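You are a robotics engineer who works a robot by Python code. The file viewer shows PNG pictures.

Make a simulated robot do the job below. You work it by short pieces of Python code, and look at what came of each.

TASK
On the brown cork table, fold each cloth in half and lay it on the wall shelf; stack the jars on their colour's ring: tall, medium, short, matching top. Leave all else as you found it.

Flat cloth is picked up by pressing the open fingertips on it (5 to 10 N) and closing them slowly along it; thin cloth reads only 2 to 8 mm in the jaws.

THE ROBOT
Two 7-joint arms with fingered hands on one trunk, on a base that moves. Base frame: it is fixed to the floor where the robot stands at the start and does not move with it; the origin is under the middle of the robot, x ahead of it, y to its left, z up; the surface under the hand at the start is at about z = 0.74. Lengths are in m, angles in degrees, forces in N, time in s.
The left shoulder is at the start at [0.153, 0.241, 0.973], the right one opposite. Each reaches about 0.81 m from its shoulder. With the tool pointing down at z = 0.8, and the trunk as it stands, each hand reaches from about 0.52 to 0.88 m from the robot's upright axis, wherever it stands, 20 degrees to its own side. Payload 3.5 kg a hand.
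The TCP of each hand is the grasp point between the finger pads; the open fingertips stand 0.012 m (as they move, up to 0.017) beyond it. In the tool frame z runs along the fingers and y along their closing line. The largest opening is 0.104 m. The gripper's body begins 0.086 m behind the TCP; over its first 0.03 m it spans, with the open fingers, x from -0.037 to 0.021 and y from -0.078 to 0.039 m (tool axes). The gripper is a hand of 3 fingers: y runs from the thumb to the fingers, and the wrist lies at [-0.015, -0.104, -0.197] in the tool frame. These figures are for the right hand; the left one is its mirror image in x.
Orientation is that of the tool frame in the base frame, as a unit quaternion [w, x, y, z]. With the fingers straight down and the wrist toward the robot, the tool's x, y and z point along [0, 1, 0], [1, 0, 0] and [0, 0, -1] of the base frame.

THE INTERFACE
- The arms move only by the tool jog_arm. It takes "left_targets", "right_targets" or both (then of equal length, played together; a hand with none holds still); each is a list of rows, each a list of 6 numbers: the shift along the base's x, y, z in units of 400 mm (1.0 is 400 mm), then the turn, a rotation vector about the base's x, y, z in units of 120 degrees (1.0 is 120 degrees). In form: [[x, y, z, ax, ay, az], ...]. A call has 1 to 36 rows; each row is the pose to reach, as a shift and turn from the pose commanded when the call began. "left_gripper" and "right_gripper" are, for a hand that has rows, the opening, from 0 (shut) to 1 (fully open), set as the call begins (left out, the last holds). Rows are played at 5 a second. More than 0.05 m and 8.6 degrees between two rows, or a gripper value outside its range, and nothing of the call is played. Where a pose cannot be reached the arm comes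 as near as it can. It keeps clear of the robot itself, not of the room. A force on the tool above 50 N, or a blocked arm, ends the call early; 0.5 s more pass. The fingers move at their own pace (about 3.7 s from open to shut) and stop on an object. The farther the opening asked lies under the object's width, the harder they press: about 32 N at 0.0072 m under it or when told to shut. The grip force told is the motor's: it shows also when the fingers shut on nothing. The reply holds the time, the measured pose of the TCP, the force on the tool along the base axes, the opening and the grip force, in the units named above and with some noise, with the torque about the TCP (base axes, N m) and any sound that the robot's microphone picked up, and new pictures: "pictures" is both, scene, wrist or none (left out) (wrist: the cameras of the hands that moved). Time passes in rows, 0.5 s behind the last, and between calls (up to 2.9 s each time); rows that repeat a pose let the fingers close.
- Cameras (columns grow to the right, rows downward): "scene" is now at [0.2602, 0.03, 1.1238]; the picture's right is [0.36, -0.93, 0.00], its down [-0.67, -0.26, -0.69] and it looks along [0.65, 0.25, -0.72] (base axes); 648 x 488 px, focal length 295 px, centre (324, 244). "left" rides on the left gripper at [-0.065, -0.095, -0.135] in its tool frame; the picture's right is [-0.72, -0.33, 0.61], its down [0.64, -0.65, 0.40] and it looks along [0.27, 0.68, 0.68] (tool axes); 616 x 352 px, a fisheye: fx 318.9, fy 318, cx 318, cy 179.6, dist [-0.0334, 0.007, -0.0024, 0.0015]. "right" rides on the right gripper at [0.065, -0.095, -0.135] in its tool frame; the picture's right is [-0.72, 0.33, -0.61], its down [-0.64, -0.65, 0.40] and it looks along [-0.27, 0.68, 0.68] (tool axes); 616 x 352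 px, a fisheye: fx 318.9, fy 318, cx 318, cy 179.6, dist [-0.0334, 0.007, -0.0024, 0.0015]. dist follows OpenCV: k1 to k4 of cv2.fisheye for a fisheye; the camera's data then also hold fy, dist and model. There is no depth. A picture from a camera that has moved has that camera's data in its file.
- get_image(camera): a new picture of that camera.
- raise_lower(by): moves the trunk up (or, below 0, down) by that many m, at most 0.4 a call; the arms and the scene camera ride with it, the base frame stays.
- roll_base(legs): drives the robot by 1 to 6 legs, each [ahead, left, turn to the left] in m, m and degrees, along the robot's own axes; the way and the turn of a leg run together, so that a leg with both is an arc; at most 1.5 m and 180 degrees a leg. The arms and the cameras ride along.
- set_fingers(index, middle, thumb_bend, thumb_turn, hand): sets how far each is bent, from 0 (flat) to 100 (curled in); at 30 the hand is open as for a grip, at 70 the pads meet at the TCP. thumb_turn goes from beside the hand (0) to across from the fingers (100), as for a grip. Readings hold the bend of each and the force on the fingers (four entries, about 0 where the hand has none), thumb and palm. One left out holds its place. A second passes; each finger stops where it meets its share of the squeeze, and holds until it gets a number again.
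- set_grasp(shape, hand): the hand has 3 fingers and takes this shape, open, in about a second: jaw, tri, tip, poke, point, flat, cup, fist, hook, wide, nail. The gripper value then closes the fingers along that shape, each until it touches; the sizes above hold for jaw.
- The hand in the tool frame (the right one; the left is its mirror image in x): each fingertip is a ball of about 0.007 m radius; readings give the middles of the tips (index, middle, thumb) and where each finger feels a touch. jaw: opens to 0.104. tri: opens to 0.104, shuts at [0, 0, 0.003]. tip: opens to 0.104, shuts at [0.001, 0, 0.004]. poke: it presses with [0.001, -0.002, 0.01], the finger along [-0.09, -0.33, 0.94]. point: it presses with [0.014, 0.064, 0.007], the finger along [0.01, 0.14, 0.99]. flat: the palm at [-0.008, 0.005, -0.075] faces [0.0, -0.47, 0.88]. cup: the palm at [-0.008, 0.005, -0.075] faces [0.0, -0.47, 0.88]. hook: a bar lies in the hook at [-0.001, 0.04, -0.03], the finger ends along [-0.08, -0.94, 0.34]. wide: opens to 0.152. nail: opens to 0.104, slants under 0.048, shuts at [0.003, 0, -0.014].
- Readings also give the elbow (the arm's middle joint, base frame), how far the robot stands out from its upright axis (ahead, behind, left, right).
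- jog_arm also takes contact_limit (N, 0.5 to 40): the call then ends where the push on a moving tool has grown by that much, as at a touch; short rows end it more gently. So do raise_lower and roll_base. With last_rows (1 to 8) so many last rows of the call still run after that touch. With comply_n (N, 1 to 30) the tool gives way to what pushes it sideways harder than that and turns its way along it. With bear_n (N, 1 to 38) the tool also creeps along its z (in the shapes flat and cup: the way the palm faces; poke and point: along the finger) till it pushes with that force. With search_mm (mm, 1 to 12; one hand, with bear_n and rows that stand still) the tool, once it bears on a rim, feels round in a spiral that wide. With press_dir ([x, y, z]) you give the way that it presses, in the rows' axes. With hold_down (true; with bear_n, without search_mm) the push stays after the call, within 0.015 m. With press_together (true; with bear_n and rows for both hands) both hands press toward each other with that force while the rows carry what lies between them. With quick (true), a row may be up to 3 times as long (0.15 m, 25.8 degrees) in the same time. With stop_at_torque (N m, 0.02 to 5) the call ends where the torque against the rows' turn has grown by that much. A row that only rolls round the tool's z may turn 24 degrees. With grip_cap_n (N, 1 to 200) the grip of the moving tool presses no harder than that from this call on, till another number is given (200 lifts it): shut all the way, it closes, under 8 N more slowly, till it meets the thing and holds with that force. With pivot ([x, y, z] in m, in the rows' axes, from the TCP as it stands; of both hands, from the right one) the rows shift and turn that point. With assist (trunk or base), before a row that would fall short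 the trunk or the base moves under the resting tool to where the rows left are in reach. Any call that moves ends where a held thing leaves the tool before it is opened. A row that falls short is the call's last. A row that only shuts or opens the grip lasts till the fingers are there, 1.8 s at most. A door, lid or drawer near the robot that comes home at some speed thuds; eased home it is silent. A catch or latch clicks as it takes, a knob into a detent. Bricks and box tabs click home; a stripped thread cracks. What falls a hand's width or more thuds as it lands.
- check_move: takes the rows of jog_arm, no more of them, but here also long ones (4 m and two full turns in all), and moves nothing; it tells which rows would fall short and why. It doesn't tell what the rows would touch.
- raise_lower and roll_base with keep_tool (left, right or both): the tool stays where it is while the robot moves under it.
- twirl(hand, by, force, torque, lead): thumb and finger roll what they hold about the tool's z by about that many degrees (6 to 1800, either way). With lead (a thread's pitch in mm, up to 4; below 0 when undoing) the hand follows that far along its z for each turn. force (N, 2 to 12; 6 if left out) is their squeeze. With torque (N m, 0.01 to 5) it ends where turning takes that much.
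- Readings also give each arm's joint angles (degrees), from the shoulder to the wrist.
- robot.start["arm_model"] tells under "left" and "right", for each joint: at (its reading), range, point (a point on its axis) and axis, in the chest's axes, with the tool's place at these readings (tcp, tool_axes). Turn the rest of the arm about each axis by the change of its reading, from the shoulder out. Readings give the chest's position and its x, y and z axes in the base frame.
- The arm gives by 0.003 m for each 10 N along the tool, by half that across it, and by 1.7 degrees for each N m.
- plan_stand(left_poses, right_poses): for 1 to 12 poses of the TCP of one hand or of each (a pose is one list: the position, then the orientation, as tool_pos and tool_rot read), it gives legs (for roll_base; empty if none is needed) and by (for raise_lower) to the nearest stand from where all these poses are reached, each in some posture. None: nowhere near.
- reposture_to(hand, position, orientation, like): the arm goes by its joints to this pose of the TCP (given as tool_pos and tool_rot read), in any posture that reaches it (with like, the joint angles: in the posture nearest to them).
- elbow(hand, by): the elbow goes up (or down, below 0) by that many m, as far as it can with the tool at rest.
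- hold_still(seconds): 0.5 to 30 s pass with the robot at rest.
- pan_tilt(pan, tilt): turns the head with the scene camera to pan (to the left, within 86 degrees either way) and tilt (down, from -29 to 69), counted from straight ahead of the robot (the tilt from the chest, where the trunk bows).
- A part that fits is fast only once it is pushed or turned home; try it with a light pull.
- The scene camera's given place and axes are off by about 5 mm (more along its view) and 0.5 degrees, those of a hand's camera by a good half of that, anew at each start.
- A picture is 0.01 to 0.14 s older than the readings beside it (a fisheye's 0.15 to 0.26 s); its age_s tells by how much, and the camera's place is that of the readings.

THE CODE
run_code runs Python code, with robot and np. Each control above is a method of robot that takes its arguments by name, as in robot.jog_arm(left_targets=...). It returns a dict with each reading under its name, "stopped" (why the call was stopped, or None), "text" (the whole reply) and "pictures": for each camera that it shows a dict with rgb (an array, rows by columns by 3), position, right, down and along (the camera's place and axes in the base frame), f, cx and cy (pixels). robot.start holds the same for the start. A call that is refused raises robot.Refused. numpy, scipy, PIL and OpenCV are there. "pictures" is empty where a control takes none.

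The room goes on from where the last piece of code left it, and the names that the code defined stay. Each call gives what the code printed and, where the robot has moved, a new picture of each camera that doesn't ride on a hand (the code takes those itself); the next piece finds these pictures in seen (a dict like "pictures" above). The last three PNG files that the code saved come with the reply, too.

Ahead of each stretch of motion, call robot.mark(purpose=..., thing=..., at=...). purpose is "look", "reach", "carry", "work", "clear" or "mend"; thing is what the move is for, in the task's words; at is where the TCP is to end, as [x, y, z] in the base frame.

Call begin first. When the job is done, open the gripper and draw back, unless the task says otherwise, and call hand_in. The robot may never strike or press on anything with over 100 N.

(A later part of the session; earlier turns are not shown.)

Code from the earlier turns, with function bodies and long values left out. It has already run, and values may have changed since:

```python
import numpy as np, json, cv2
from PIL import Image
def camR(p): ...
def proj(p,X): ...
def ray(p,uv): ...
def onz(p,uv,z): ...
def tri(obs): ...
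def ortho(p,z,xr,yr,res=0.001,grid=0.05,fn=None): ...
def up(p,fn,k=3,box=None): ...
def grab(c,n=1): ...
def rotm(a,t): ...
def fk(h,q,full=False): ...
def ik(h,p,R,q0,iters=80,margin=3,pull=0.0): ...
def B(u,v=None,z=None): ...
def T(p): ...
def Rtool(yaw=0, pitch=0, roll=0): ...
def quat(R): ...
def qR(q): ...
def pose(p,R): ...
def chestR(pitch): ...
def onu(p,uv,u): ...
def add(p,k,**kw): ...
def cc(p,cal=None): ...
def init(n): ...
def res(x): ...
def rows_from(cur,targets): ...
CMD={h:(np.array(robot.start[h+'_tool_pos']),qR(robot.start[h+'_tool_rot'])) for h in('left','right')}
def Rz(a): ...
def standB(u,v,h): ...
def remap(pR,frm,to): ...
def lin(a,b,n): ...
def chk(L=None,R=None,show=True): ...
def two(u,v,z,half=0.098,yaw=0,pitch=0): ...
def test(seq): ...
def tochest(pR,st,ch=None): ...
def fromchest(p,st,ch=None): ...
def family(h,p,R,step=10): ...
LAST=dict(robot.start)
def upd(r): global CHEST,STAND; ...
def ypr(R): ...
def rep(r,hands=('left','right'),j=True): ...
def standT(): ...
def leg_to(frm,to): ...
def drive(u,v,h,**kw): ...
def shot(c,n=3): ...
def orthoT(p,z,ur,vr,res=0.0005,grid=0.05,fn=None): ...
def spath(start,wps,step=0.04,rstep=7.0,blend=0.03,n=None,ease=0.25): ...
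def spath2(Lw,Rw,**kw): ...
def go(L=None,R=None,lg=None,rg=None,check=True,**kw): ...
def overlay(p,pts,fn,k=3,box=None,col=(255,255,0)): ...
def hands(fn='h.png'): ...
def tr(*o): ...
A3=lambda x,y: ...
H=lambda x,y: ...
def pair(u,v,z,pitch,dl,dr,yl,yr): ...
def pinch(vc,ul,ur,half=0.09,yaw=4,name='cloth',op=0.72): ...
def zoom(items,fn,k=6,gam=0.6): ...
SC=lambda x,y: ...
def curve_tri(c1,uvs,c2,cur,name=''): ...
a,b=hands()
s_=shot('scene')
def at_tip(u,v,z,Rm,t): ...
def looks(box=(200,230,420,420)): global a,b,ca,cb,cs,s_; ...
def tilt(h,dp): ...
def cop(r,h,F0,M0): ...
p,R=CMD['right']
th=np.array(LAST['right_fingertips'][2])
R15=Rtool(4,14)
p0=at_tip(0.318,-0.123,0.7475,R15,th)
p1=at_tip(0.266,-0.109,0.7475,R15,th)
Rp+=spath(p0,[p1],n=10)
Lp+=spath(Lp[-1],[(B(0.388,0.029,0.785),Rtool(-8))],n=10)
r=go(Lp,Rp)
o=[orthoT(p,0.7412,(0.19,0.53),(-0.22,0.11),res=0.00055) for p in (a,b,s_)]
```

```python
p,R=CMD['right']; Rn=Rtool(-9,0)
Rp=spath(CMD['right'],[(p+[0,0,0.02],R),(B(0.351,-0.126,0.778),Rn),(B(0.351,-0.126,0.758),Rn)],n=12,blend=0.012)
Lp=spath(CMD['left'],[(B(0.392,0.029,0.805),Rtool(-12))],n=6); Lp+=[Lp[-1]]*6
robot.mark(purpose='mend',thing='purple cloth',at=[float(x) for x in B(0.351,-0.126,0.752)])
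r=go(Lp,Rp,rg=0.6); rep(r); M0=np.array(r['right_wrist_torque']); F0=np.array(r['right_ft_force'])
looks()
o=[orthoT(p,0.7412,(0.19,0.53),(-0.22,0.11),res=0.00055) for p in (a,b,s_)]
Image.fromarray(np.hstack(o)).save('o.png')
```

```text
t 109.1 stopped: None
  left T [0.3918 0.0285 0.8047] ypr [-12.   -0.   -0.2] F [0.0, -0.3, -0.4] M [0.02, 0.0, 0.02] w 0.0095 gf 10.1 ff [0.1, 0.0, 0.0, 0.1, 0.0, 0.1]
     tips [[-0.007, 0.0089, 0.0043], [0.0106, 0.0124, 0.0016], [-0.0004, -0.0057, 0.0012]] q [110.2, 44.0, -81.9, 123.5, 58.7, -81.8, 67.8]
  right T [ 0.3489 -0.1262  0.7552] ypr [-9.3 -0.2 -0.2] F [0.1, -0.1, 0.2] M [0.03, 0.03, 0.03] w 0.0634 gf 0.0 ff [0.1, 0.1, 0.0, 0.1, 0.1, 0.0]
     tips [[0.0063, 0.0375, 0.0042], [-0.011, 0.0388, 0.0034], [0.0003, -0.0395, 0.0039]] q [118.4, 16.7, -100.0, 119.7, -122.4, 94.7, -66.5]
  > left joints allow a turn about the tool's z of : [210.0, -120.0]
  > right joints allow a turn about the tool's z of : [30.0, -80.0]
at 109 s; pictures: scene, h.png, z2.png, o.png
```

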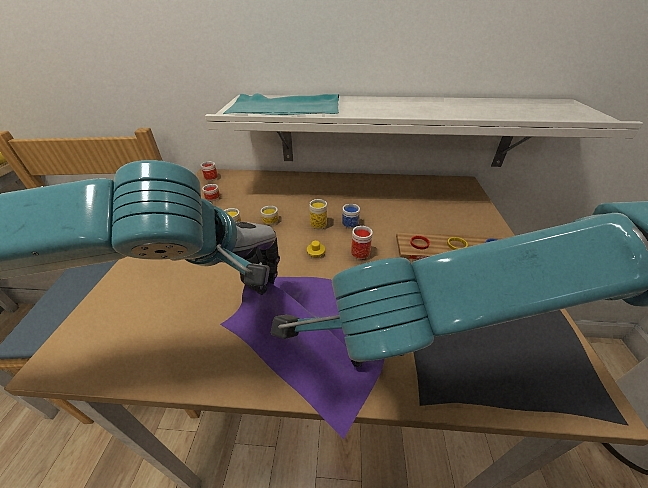

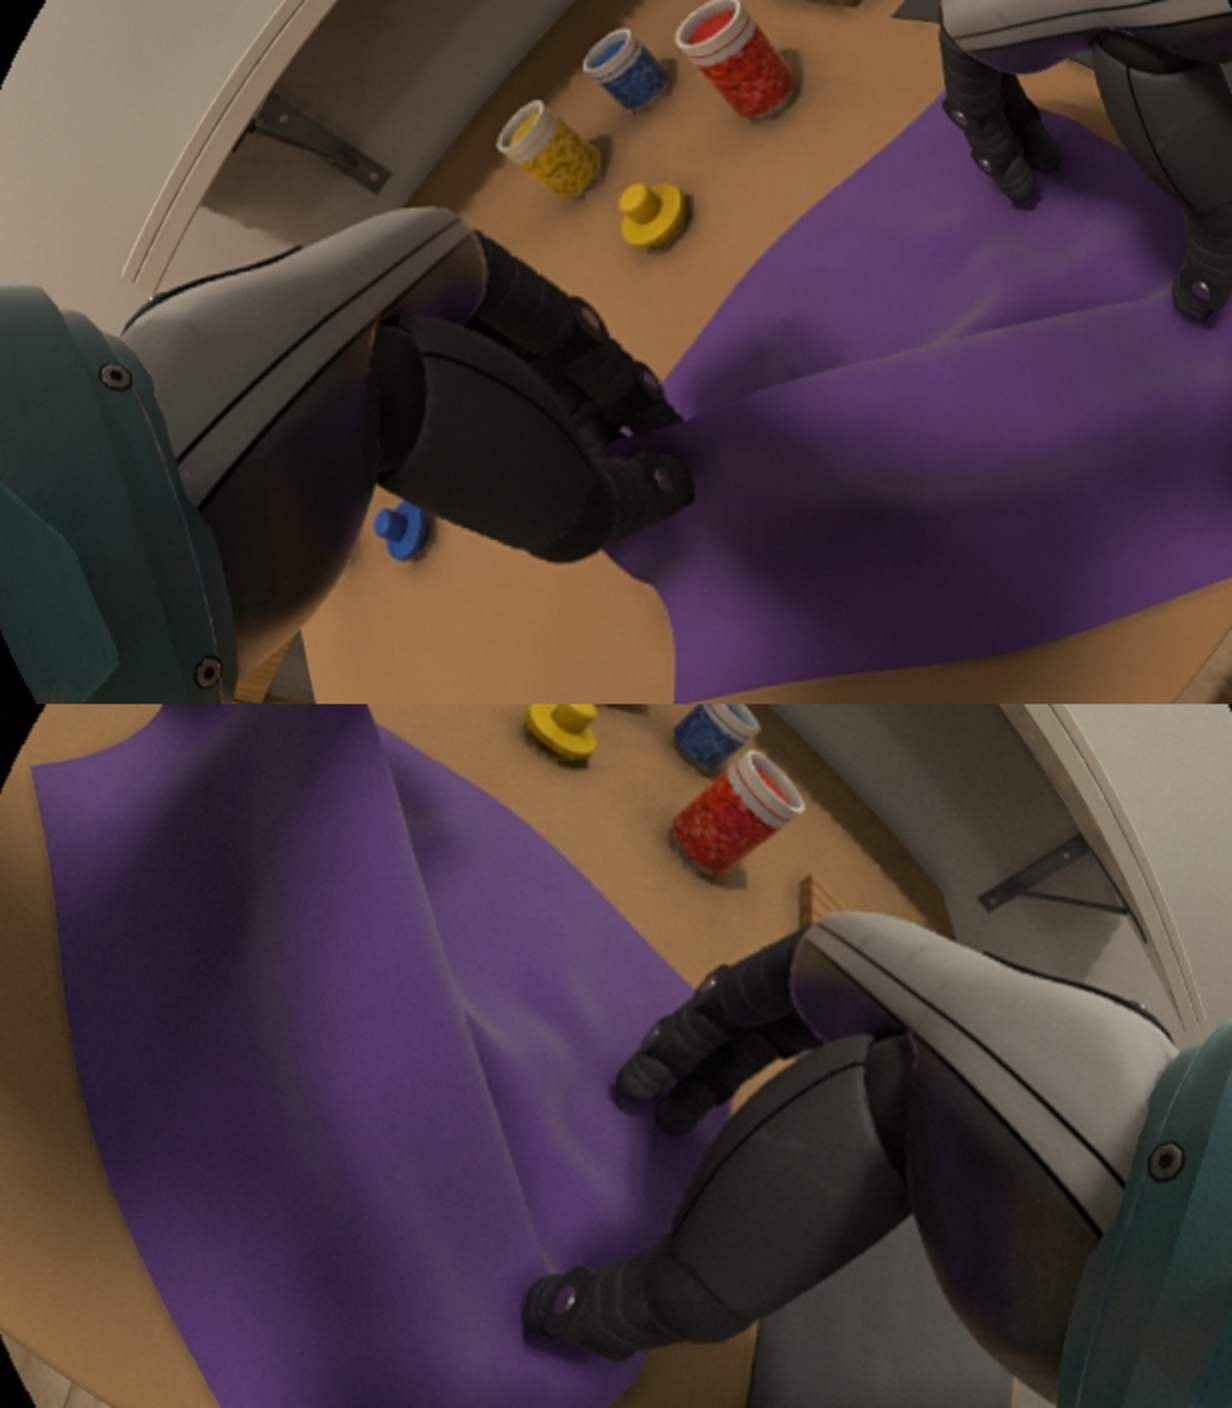

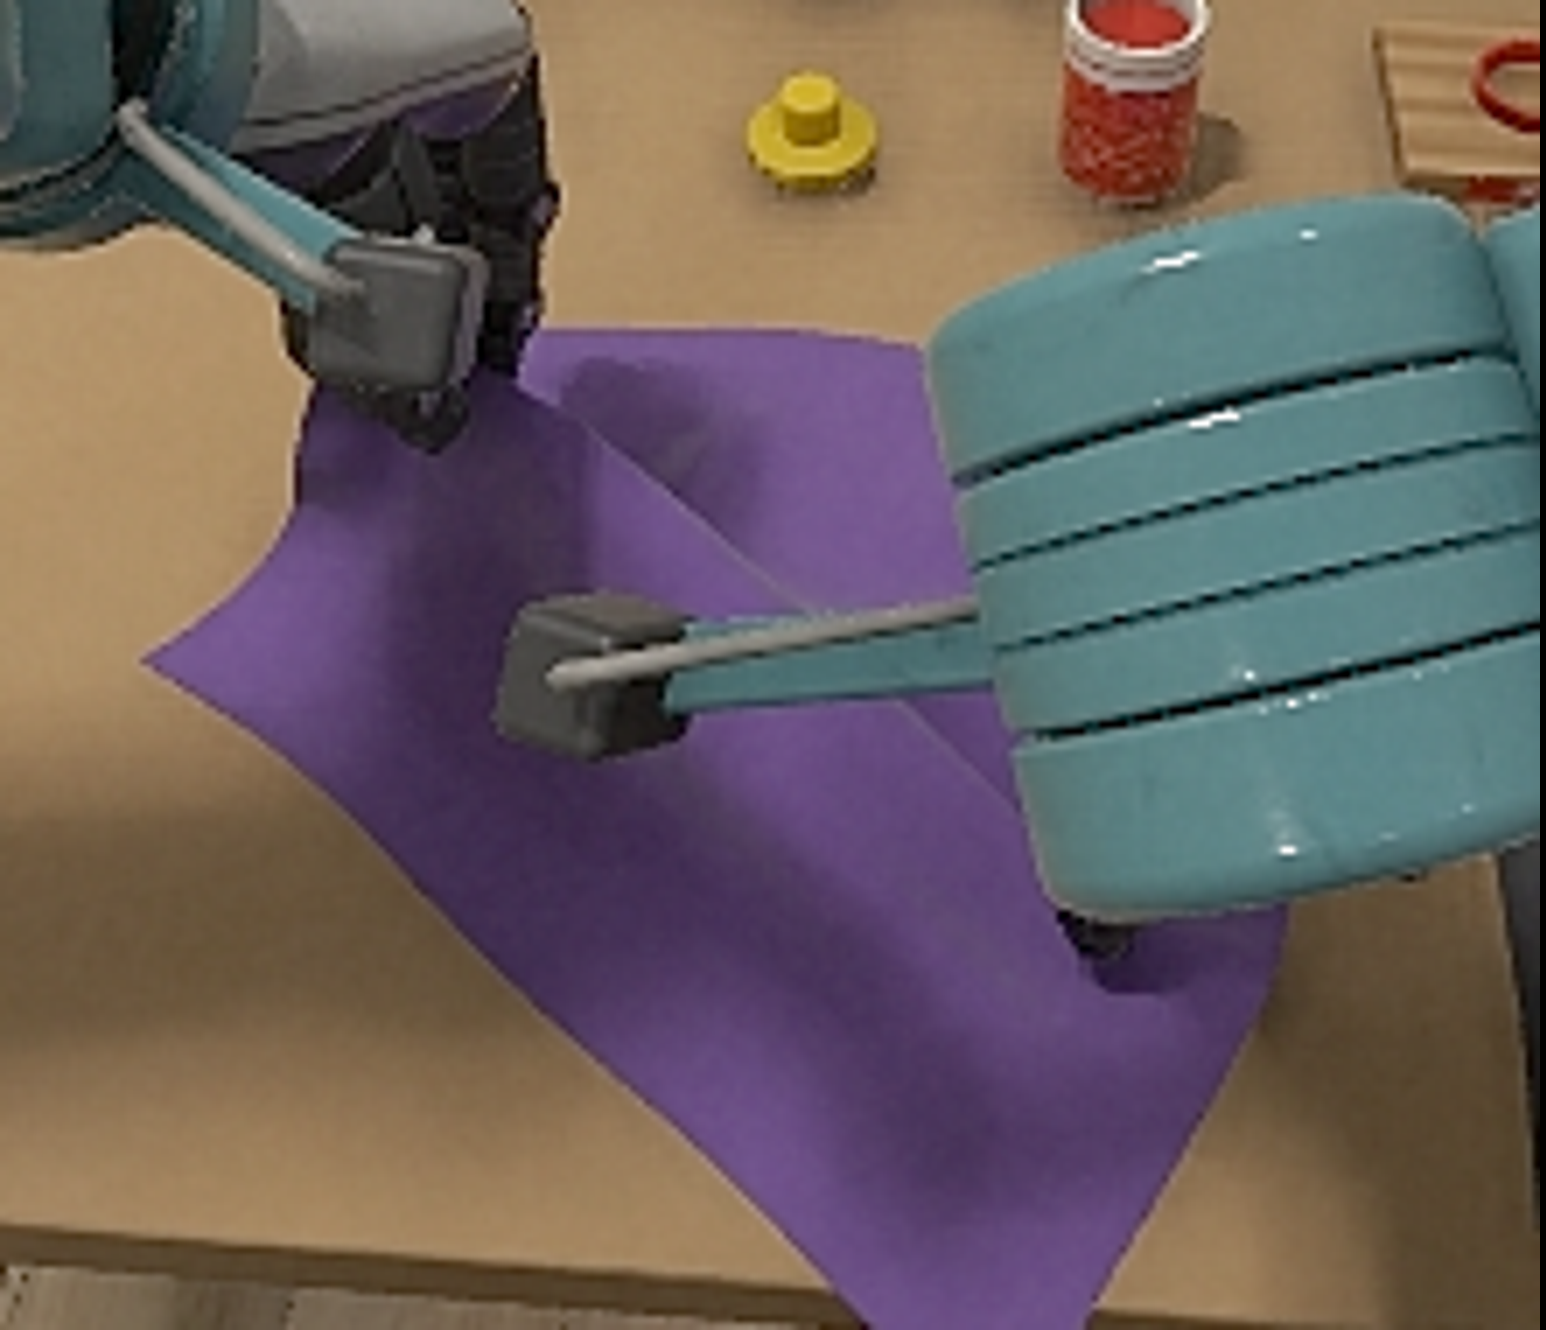

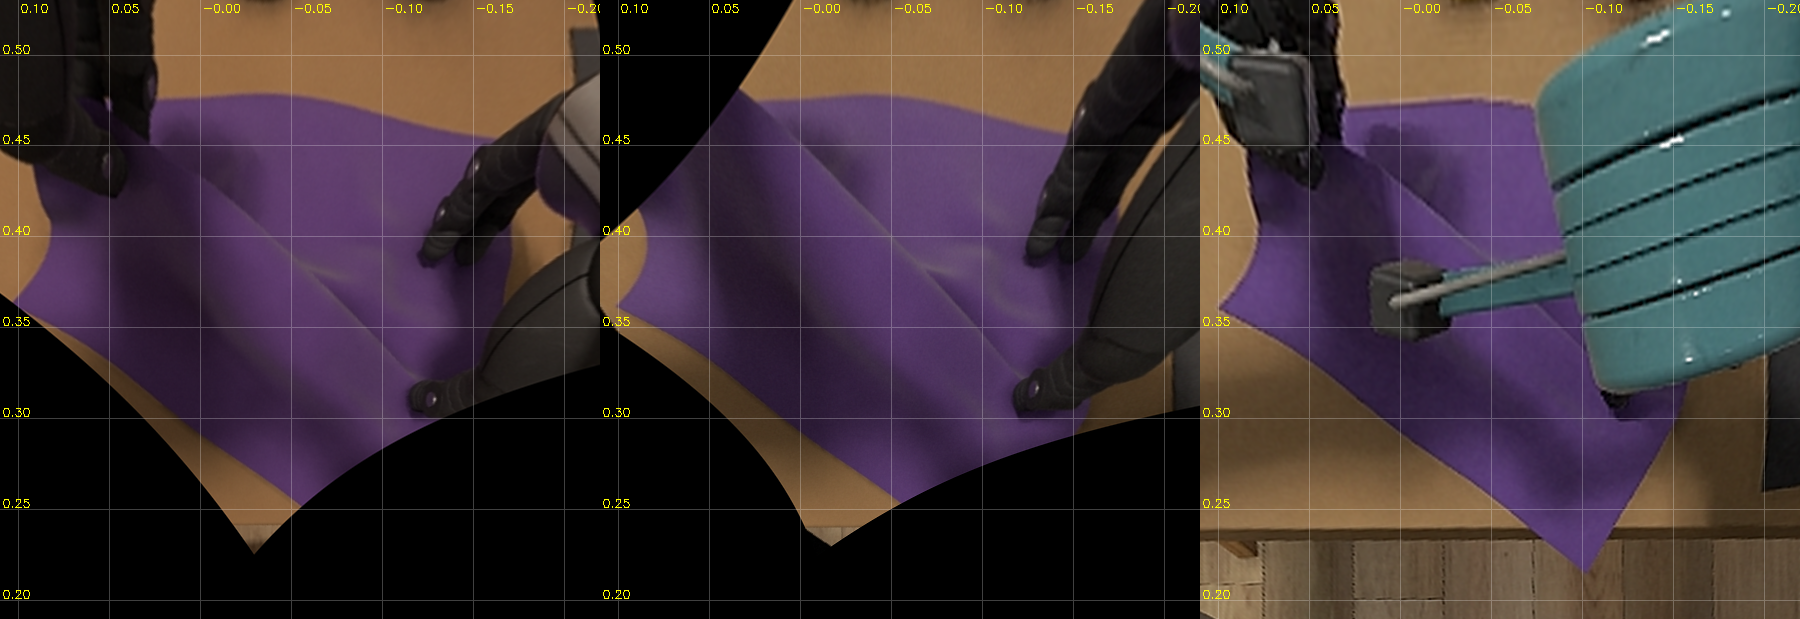

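```python
Rn=Rtool(-9,0.3)
Rp=[(B(0.346,-0.1255,0.760),Rn),(B(0.340,-0.1245,0.760),Rn),(B(0.338,-0.124,0.756),Rn)]
r=go(R=Rp); M0=np.array(r['right_wrist_torque']); F0=np.array(r['right_ft_force'])
r=go(R=[CMD['right']]*3,bear_n=8); rep(r,['right']); print(cop(r,'right',F0,M0))
looks()
o=[orthoT(p,0.7412,(0.19,0.53),(-0.22,0.11),res=0.00055) for p in (a,b,s_)]
Image.fromarray(np.hstack(o)).save('o.png')
```

```text
t 111.0 stopped: None
  right T [ 0.3384 -0.124   0.7519] ypr [-8.8  0.4  0.1] F [-0.6, -1.3, 11.0] M [0.01, 0.09, -0.04] w 0.0631 gf 0.1 ff [0.1, 0.1, 0.0, 0.1, 0.1, 0.0]
     tips [[0.0063, 0.0375, 0.0042], [-0.011, 0.0388, 0.0034], [-0.0004, -0.0395, 0.003]] q [117.9, 16.0, -100.5, 121.7, -123.5, 95.7, -64.3]
  > left_mean force : [0.15, -0.22, -0.17]
  > right_mean force : [-0.54, -0.92, 4.18]
  > right joints allow a turn about the tool's z of : [30.0, -80.0]
(np.float64(-0.0047558460513303724), array([-1.2209, -1.2527, 11.5   ]))
at 111 s; pictures: scene, h.png, z2.png, o.png
```

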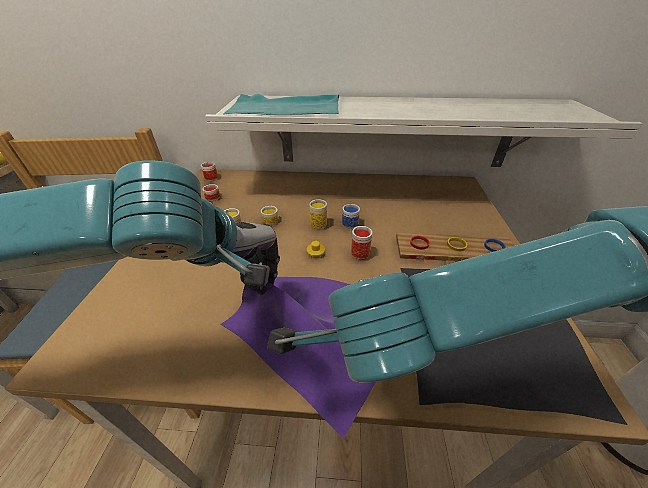

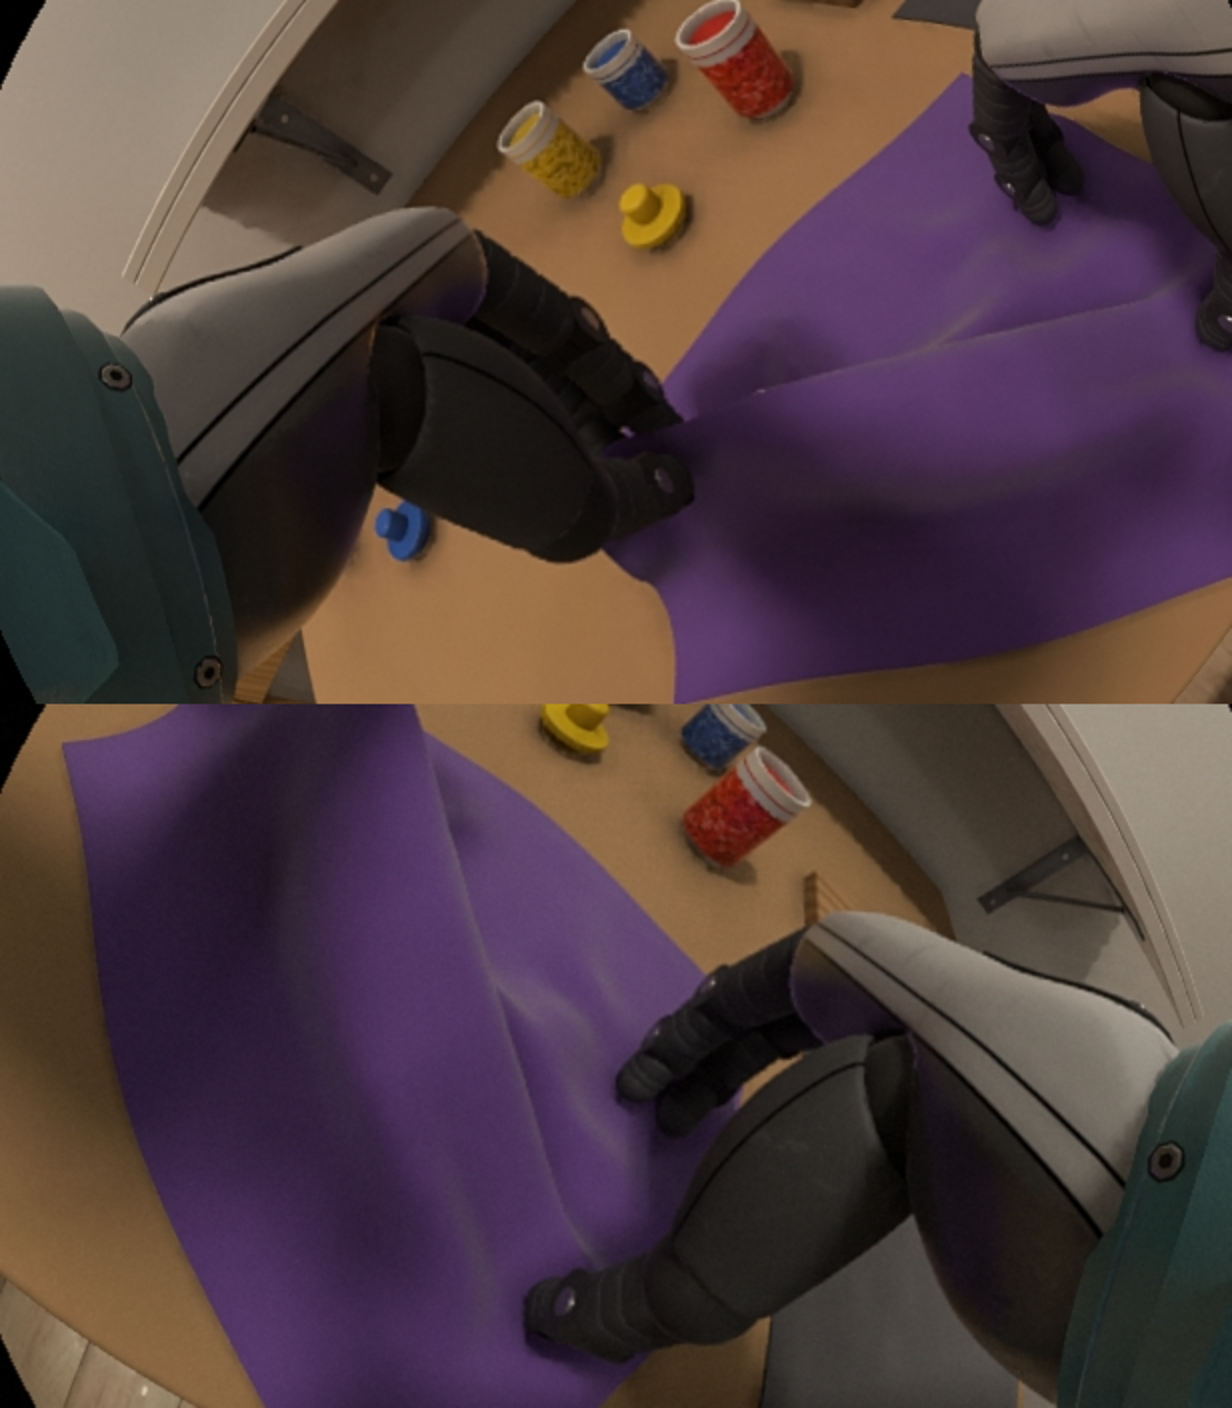

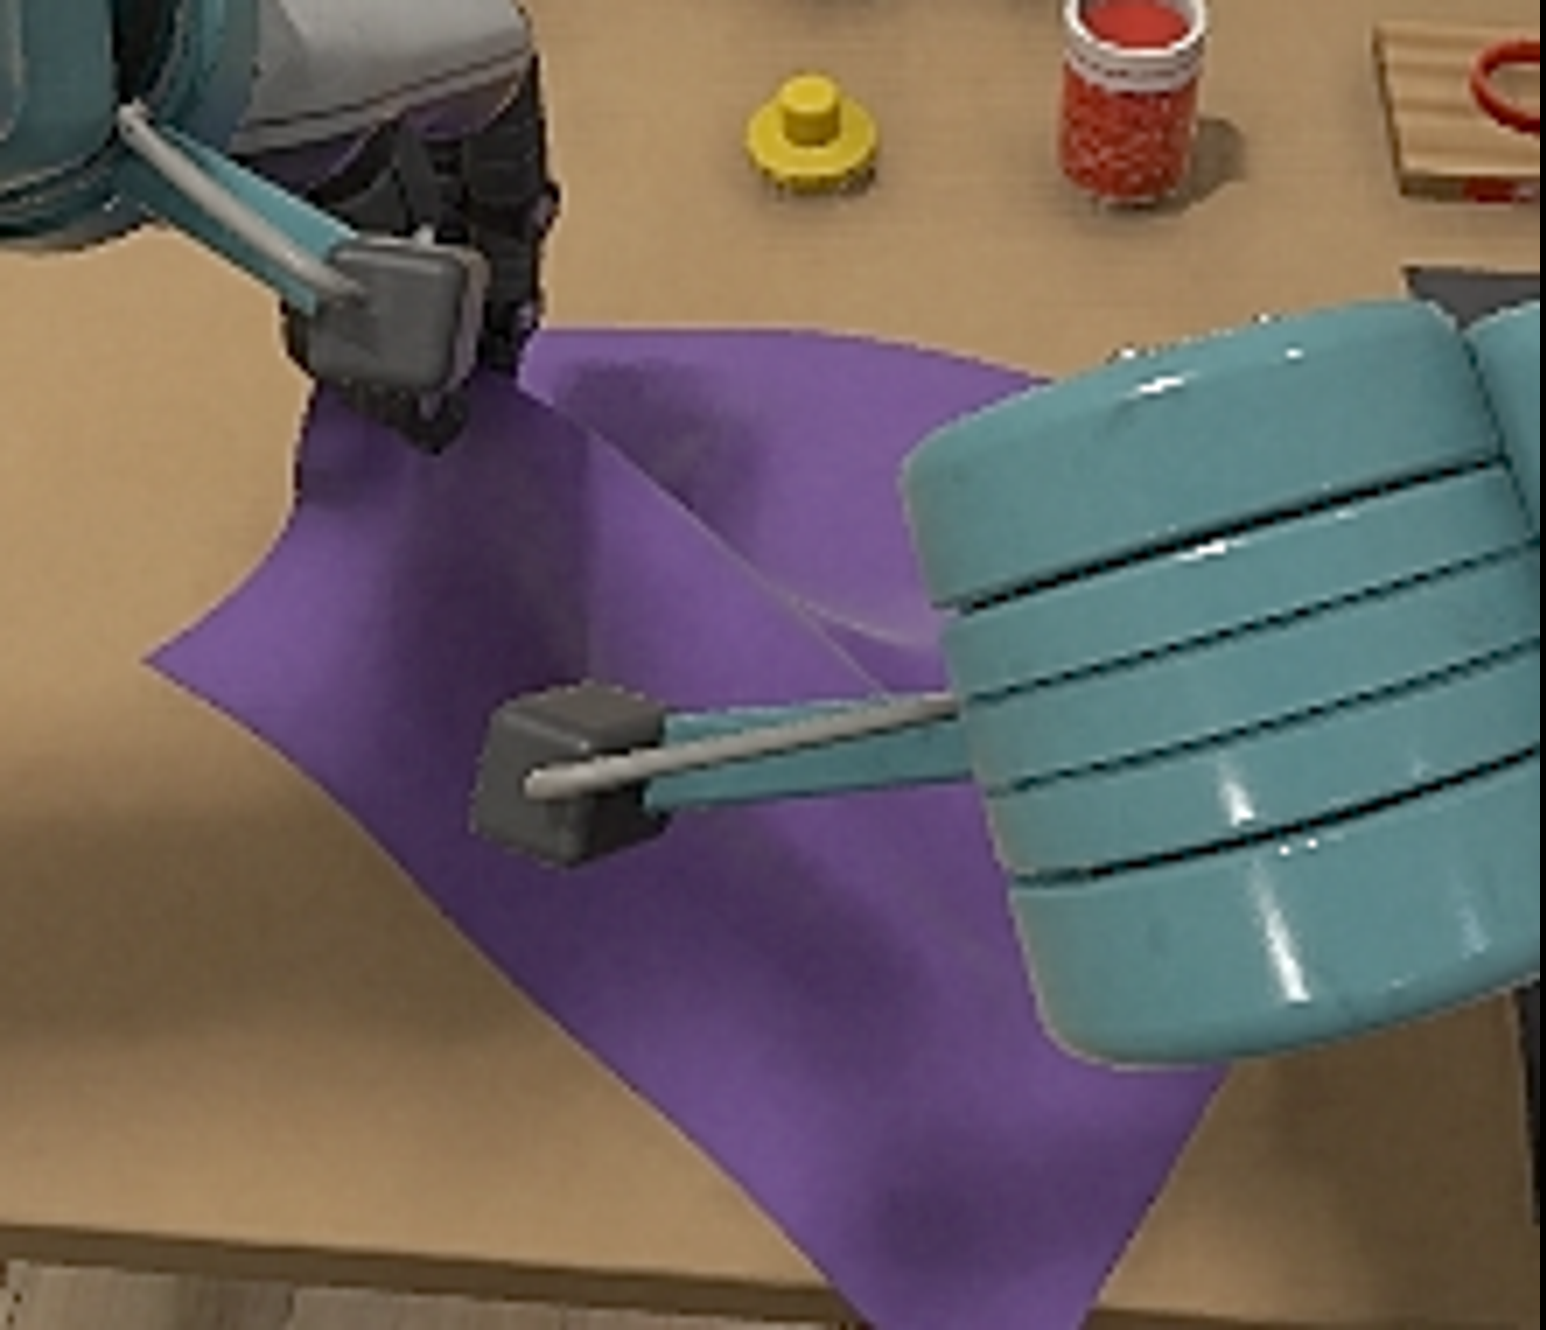

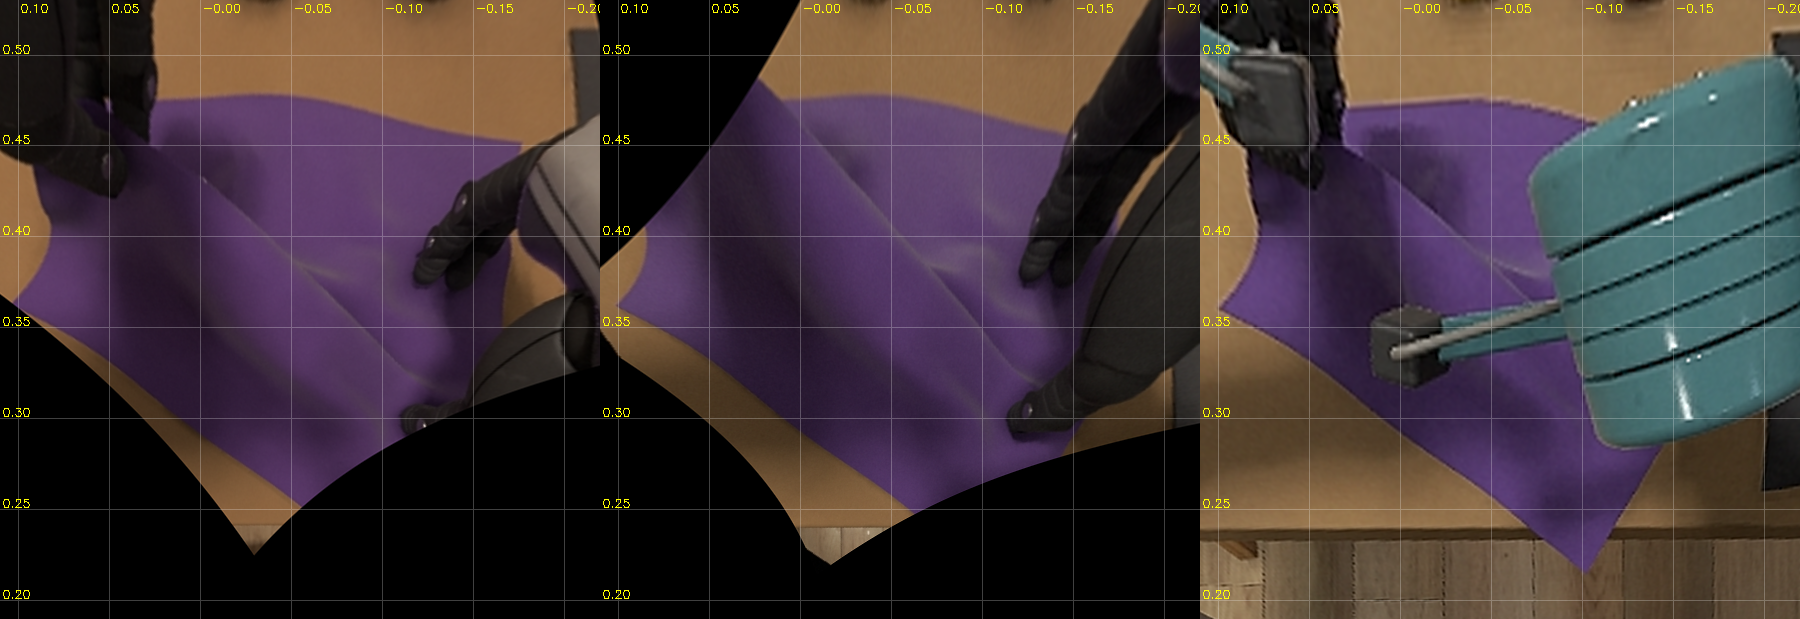

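```python
p,R=CMD['right']; d=R[:,1].copy(); d[2]=0
Rp=[(p+d*0.0195*k/7,R) for k in range(1,8)]
r=go(R=Rp,rg=0.24,bear_n=7); rep(r,['right']); print(cop(r,'right',F0,M0))
looks()
o=[orthoT(p,0.7412,(0.19,0.53),(-0.22,0.11),res=0.00055) for p in (a,b,s_)]
Image.fromarray(np.hstack(o)).save('o.png')
```

```text
t 112.9 stopped: None
  right T [ 0.3581 -0.1265  0.7502] ypr [-8.7  0.5  0.1] F [0.0, -0.1, 7.5] M [-0.01, -0.07, -0.01] w 0.0163 gf 3.1 ff [0.0, 0.0, 0.0, 0.1, 0.0, 0.0]
     tips [[0.0046, 0.0095, 0.0021], [-0.0116, 0.0088, 0.0024], [0.0011, -0.0107, 0.0002]] q [117.9, 17.0, -100.9, 118.5, -124.3, 93.1, -67.7]
  > right joints allow a turn about the tool's z of : [30.0, -80.0]
(np.float64(0.010869469777382625), array([-0.361 , -0.2229,  8.    ]))
at 113 s; pictures: scene, h.png, z2.png, o.png
```

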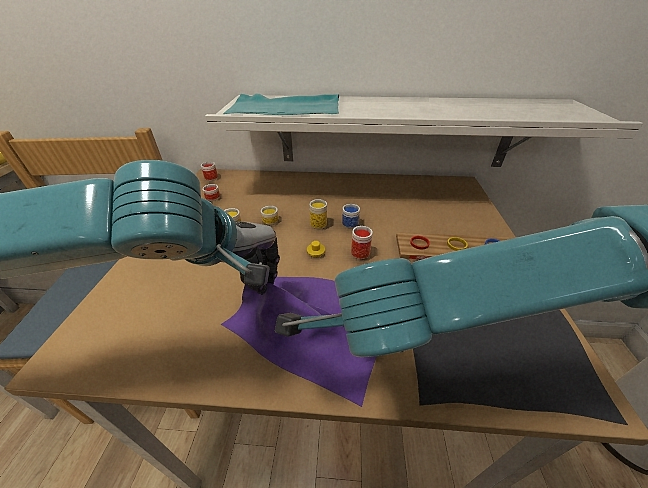

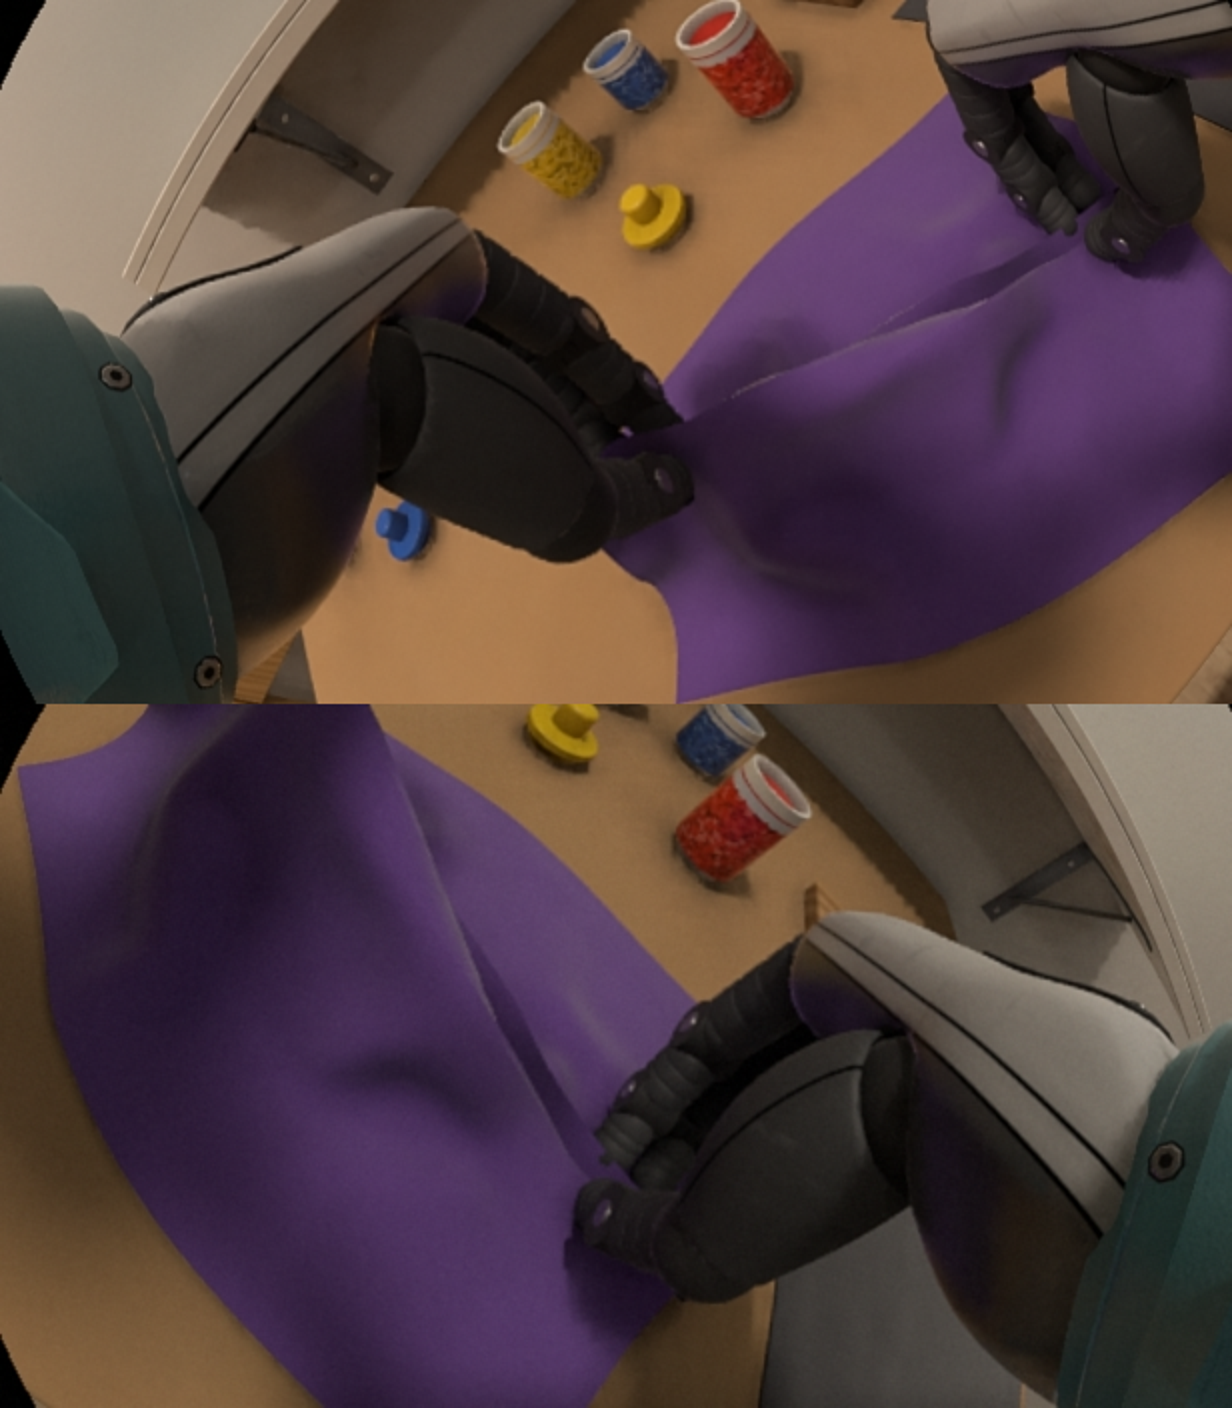

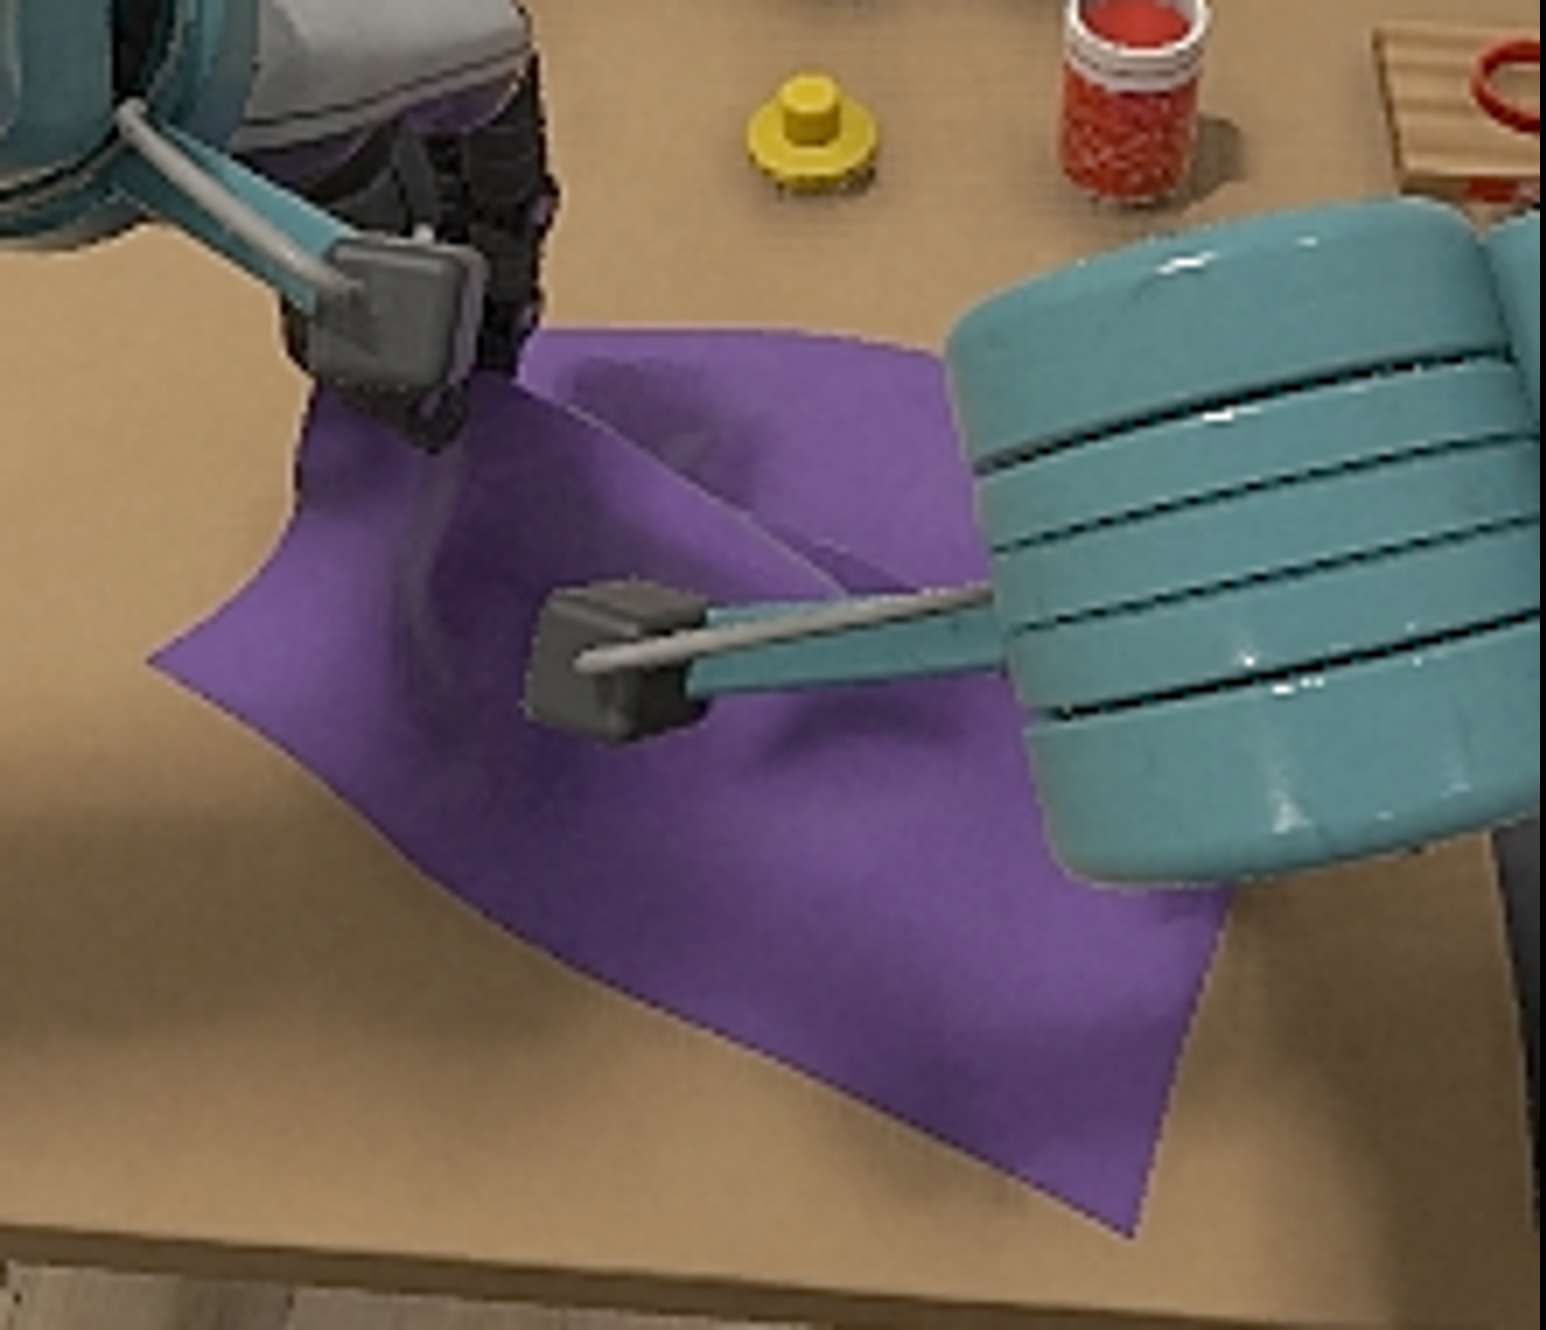

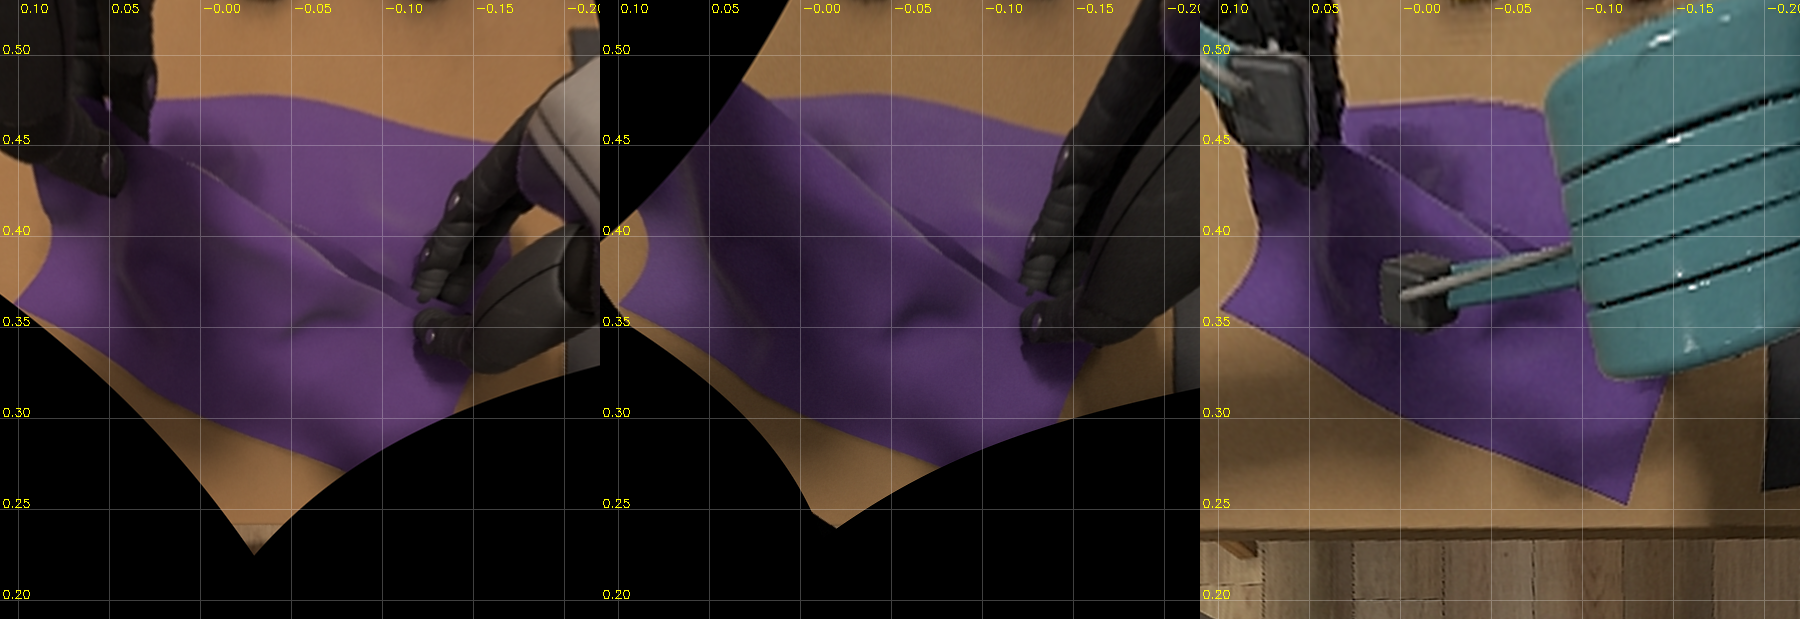

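```python
a=shot('left',8);b=shot('right',8)
zoom([(a,(460,50,616,180)),(b,(230,150,380,320))],'z.png',k=6,gam=0.55)
```

```text
at 113 s; pictures: z.png
```

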